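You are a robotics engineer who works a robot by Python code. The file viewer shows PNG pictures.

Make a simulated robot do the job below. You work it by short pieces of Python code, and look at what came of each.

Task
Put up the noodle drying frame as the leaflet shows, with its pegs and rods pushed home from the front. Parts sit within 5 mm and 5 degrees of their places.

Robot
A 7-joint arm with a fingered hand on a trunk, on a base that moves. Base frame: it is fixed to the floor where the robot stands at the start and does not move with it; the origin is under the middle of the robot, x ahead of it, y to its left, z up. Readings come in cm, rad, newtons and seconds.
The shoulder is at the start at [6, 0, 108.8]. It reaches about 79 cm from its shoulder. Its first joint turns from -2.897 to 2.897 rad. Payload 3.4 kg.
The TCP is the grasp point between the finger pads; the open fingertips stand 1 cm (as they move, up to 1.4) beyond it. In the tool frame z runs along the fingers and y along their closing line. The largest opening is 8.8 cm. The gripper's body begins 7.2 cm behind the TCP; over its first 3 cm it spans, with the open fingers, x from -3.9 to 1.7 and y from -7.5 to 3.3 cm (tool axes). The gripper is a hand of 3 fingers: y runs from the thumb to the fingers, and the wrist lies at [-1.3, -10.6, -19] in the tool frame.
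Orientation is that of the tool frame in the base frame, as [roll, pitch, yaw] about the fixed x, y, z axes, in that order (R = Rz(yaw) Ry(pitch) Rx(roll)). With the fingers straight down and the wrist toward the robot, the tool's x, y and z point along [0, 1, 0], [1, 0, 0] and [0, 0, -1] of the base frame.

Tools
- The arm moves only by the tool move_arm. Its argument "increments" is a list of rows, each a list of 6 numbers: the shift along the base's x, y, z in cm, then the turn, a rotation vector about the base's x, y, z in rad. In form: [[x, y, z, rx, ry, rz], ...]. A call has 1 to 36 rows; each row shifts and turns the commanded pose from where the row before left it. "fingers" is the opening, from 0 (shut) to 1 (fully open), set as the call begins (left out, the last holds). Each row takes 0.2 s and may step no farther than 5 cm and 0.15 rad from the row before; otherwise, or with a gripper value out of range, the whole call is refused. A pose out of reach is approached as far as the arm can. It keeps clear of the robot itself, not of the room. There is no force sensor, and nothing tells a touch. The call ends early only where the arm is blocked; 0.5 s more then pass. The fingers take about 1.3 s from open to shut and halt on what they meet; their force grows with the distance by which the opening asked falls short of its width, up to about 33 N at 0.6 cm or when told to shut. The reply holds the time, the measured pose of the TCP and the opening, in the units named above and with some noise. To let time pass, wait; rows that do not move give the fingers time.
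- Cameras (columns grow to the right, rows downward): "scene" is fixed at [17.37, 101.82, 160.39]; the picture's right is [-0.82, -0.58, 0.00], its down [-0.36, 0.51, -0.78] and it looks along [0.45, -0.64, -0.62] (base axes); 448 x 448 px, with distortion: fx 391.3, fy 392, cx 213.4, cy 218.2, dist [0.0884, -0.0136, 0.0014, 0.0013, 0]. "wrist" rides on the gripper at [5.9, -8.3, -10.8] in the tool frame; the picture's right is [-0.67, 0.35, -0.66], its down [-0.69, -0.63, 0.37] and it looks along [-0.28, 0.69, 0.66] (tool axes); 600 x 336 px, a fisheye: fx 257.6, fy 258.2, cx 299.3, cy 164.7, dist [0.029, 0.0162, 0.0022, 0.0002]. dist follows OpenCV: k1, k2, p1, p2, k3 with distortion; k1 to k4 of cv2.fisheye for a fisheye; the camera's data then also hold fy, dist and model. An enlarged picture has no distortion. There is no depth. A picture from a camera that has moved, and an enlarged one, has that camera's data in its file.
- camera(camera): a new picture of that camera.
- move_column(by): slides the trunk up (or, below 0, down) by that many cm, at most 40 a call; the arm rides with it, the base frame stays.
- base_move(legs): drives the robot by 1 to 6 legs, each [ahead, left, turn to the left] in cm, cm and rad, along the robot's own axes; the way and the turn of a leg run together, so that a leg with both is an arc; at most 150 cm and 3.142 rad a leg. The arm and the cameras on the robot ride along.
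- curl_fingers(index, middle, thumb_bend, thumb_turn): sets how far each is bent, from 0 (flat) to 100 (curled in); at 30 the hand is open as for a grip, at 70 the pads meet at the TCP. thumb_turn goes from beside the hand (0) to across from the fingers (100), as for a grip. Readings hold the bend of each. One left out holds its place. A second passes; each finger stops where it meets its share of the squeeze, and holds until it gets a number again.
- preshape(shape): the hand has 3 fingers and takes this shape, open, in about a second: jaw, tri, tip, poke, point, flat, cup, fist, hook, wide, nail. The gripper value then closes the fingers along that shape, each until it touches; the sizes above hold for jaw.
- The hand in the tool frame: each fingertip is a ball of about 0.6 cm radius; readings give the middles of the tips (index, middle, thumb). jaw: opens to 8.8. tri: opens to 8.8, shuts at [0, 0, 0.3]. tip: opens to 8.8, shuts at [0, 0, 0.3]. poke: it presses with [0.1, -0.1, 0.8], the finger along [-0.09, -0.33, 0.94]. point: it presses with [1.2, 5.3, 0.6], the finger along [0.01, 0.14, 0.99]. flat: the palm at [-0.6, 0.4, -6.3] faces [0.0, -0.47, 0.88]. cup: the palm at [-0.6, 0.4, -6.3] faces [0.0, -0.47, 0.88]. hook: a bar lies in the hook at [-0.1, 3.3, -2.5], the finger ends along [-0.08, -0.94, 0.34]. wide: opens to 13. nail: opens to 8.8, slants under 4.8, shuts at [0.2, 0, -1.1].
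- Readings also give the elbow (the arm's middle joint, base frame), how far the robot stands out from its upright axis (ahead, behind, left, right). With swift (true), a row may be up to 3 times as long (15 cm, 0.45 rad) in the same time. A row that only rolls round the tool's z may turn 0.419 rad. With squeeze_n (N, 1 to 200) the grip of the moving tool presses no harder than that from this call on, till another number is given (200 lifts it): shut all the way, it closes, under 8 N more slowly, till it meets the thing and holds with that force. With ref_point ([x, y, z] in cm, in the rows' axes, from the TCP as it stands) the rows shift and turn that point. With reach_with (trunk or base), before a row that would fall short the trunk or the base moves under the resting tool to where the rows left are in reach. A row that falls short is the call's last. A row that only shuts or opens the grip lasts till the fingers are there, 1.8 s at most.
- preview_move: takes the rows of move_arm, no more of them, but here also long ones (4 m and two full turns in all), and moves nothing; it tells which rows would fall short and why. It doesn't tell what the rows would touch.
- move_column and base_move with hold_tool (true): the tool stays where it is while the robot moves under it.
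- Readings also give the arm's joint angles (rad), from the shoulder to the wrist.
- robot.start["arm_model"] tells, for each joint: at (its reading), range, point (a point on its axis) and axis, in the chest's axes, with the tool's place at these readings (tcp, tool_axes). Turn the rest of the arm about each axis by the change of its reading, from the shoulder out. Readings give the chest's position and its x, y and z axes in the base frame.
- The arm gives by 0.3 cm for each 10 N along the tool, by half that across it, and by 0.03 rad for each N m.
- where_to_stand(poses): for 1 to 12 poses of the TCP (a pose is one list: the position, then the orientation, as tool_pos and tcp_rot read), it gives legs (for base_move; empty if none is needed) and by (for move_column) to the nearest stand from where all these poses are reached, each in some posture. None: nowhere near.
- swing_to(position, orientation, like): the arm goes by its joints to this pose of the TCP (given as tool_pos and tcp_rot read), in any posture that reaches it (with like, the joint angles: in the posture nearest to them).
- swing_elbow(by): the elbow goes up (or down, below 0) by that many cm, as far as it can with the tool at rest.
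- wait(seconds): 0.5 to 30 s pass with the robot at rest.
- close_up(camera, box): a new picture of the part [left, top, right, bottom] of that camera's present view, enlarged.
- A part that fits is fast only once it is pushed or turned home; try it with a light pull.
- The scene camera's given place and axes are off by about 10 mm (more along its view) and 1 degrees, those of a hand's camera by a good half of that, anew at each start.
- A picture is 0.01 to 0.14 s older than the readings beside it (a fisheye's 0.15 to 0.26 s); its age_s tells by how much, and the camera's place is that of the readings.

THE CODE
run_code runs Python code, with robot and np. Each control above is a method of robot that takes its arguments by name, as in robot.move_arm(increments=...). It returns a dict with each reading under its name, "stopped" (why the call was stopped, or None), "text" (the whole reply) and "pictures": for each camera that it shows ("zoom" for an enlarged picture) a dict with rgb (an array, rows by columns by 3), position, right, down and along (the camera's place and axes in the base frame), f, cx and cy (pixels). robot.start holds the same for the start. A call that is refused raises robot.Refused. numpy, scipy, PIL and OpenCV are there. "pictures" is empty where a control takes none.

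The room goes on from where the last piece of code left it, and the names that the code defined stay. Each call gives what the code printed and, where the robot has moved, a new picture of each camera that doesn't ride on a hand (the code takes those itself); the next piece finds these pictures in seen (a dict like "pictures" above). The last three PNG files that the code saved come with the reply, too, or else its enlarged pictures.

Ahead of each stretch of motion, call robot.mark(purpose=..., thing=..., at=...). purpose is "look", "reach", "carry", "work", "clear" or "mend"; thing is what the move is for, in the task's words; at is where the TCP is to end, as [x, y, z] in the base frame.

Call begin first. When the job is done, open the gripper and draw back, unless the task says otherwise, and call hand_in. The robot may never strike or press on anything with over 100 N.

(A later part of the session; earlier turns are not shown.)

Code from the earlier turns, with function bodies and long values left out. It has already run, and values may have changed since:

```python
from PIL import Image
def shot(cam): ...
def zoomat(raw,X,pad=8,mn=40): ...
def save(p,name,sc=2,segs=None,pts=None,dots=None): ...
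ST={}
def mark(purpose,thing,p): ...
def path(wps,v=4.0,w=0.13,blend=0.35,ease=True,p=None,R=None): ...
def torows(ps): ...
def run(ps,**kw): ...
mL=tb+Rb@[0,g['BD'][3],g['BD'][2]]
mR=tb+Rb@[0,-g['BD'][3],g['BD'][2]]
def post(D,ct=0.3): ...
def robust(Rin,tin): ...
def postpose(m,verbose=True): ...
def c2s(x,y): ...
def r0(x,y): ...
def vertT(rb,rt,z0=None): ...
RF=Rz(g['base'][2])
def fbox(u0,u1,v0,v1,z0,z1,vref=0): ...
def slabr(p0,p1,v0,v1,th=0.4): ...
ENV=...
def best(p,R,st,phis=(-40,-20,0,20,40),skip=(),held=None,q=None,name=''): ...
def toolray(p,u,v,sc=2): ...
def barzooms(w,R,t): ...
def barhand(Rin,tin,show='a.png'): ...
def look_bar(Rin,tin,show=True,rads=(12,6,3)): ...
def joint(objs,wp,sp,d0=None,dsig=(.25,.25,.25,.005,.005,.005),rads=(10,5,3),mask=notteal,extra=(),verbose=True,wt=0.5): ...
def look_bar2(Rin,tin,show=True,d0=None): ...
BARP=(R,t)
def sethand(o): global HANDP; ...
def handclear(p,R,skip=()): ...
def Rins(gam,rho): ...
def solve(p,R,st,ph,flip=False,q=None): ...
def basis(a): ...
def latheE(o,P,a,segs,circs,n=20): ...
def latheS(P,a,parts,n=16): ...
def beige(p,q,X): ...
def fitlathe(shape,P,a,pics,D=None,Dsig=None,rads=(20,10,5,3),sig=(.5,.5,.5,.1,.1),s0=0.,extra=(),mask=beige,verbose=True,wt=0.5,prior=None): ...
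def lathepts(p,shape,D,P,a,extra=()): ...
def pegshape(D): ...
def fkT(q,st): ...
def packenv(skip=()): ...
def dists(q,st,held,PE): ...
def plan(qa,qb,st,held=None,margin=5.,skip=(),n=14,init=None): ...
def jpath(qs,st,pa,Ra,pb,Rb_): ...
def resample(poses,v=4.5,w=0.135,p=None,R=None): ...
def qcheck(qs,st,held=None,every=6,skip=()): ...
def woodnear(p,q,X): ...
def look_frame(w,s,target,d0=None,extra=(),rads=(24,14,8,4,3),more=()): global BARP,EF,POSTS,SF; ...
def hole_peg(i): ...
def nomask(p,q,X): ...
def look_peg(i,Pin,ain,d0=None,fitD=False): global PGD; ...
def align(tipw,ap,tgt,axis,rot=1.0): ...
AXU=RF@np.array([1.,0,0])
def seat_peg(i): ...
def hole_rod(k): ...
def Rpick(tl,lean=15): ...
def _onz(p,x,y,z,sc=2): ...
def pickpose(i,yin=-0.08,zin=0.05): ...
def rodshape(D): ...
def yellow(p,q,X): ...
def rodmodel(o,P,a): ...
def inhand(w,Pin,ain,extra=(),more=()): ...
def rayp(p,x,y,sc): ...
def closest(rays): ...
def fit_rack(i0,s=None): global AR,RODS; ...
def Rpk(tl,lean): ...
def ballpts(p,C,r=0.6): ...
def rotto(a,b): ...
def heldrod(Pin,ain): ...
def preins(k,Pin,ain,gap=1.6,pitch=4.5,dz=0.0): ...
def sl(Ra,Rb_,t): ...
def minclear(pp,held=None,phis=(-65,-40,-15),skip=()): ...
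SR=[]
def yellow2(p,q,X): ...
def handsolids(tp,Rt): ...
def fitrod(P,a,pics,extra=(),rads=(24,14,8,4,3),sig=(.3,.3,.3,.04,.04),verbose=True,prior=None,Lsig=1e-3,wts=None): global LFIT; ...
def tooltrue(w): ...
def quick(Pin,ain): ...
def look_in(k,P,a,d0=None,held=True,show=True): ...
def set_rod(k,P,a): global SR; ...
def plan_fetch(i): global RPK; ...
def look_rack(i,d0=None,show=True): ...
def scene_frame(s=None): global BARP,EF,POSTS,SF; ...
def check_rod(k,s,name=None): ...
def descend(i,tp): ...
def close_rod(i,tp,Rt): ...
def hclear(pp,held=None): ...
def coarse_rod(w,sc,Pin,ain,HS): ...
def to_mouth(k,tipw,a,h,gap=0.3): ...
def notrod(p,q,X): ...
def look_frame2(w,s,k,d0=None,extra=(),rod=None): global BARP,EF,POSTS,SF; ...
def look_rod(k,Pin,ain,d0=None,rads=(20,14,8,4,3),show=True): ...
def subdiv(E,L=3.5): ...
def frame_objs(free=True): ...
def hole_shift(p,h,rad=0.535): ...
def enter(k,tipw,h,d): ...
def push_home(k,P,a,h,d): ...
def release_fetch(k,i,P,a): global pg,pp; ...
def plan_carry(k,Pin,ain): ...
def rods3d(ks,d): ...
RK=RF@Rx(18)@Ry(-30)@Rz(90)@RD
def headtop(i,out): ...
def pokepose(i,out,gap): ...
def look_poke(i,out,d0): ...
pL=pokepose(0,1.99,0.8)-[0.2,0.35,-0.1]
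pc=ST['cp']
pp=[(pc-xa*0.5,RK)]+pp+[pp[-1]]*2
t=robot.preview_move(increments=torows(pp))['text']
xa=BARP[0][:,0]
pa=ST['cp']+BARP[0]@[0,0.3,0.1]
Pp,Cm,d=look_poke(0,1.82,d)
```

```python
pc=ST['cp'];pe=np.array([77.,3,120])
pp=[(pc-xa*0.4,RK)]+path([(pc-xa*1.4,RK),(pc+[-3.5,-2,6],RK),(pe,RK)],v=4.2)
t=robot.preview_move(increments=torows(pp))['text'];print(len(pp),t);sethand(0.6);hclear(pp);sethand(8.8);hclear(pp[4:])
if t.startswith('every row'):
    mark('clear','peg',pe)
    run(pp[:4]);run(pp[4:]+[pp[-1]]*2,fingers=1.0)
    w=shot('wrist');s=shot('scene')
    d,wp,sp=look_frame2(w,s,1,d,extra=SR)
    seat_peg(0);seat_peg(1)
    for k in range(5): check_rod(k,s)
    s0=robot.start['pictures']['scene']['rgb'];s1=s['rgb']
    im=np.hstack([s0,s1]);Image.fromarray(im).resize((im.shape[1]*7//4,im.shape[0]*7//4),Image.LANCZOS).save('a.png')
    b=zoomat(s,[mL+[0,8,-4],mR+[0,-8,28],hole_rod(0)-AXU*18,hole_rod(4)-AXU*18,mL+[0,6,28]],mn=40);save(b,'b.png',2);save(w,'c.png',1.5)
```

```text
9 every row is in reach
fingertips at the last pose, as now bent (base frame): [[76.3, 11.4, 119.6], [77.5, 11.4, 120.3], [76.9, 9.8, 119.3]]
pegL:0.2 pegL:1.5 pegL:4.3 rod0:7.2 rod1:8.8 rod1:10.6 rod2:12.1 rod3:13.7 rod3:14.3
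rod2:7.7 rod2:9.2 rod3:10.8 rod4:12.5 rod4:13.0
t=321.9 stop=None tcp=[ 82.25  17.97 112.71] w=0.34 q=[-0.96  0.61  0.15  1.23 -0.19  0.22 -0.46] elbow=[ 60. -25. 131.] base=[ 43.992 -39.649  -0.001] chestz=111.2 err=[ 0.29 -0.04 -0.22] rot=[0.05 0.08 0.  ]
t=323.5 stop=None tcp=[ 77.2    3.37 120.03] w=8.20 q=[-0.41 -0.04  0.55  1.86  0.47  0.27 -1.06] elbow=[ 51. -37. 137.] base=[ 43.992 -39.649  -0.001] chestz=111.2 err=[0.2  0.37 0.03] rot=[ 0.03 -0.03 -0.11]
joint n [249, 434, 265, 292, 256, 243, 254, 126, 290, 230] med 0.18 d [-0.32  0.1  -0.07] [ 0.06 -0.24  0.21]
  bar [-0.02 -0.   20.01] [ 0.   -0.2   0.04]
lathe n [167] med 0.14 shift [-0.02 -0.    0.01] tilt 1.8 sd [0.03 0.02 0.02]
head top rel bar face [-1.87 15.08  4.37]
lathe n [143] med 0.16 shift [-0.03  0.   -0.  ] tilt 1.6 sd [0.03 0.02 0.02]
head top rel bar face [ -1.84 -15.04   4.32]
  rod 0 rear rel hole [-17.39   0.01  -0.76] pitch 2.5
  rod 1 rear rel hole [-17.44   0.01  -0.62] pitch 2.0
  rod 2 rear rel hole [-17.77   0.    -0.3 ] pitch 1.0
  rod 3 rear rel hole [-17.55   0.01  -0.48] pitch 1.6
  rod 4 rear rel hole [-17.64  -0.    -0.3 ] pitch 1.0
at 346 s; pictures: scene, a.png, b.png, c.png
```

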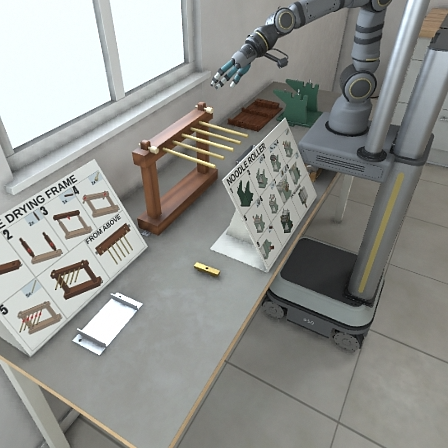

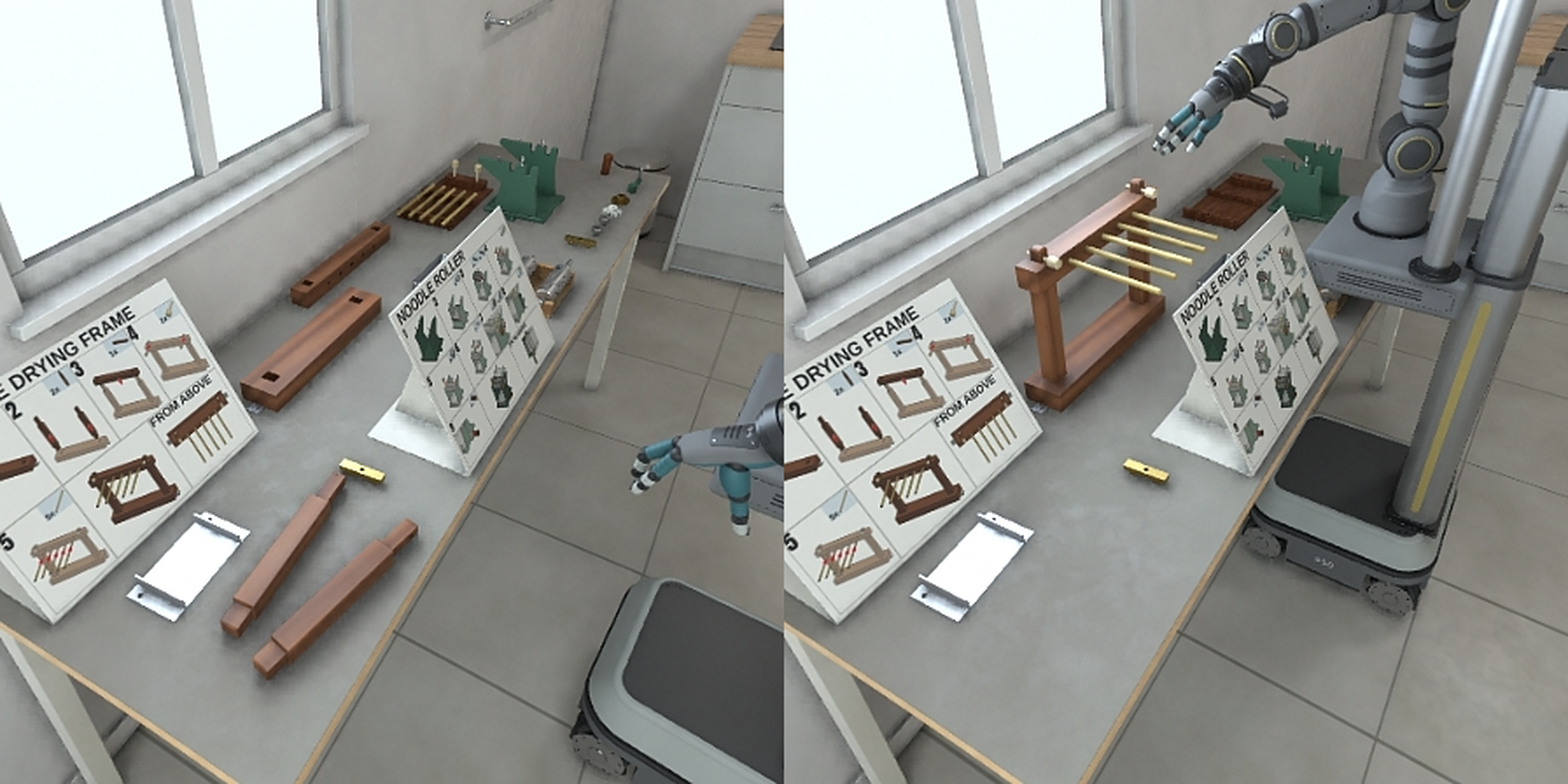

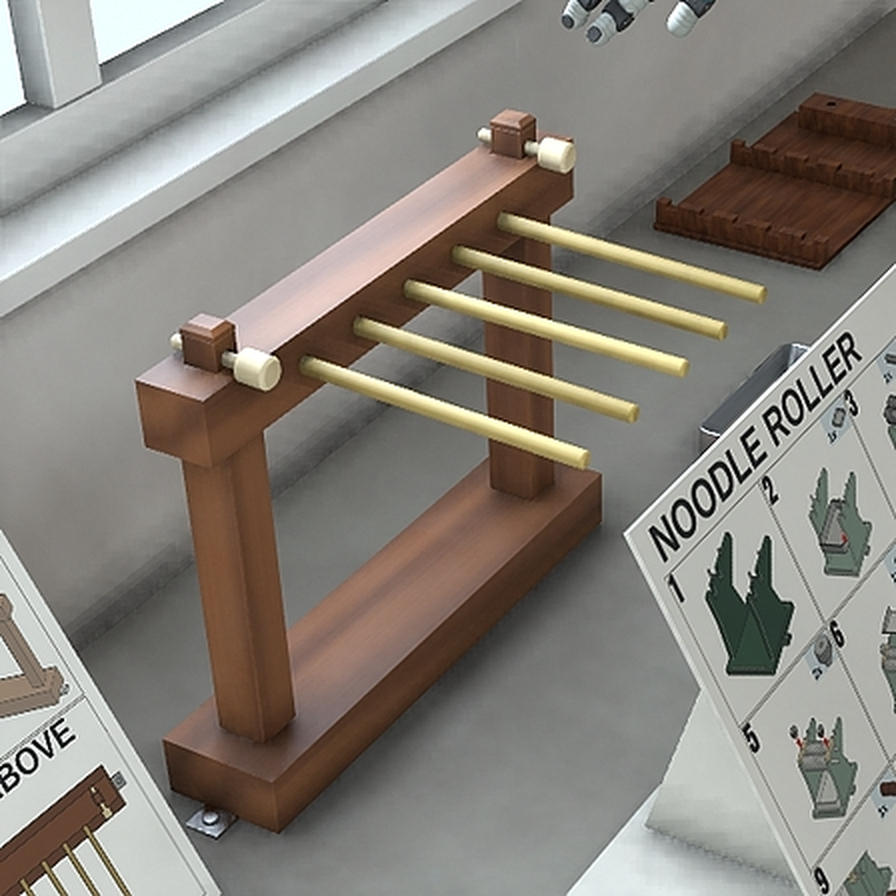

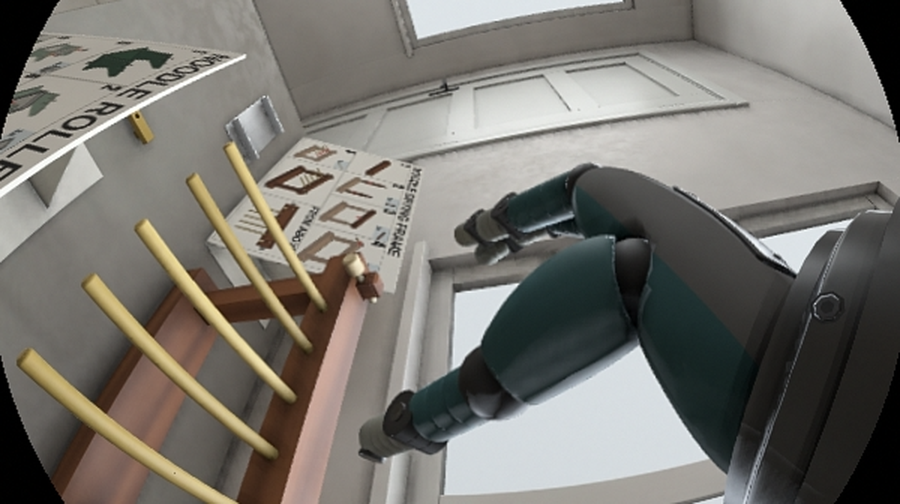

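Request:
hand_in()

```text
Handed in.
```

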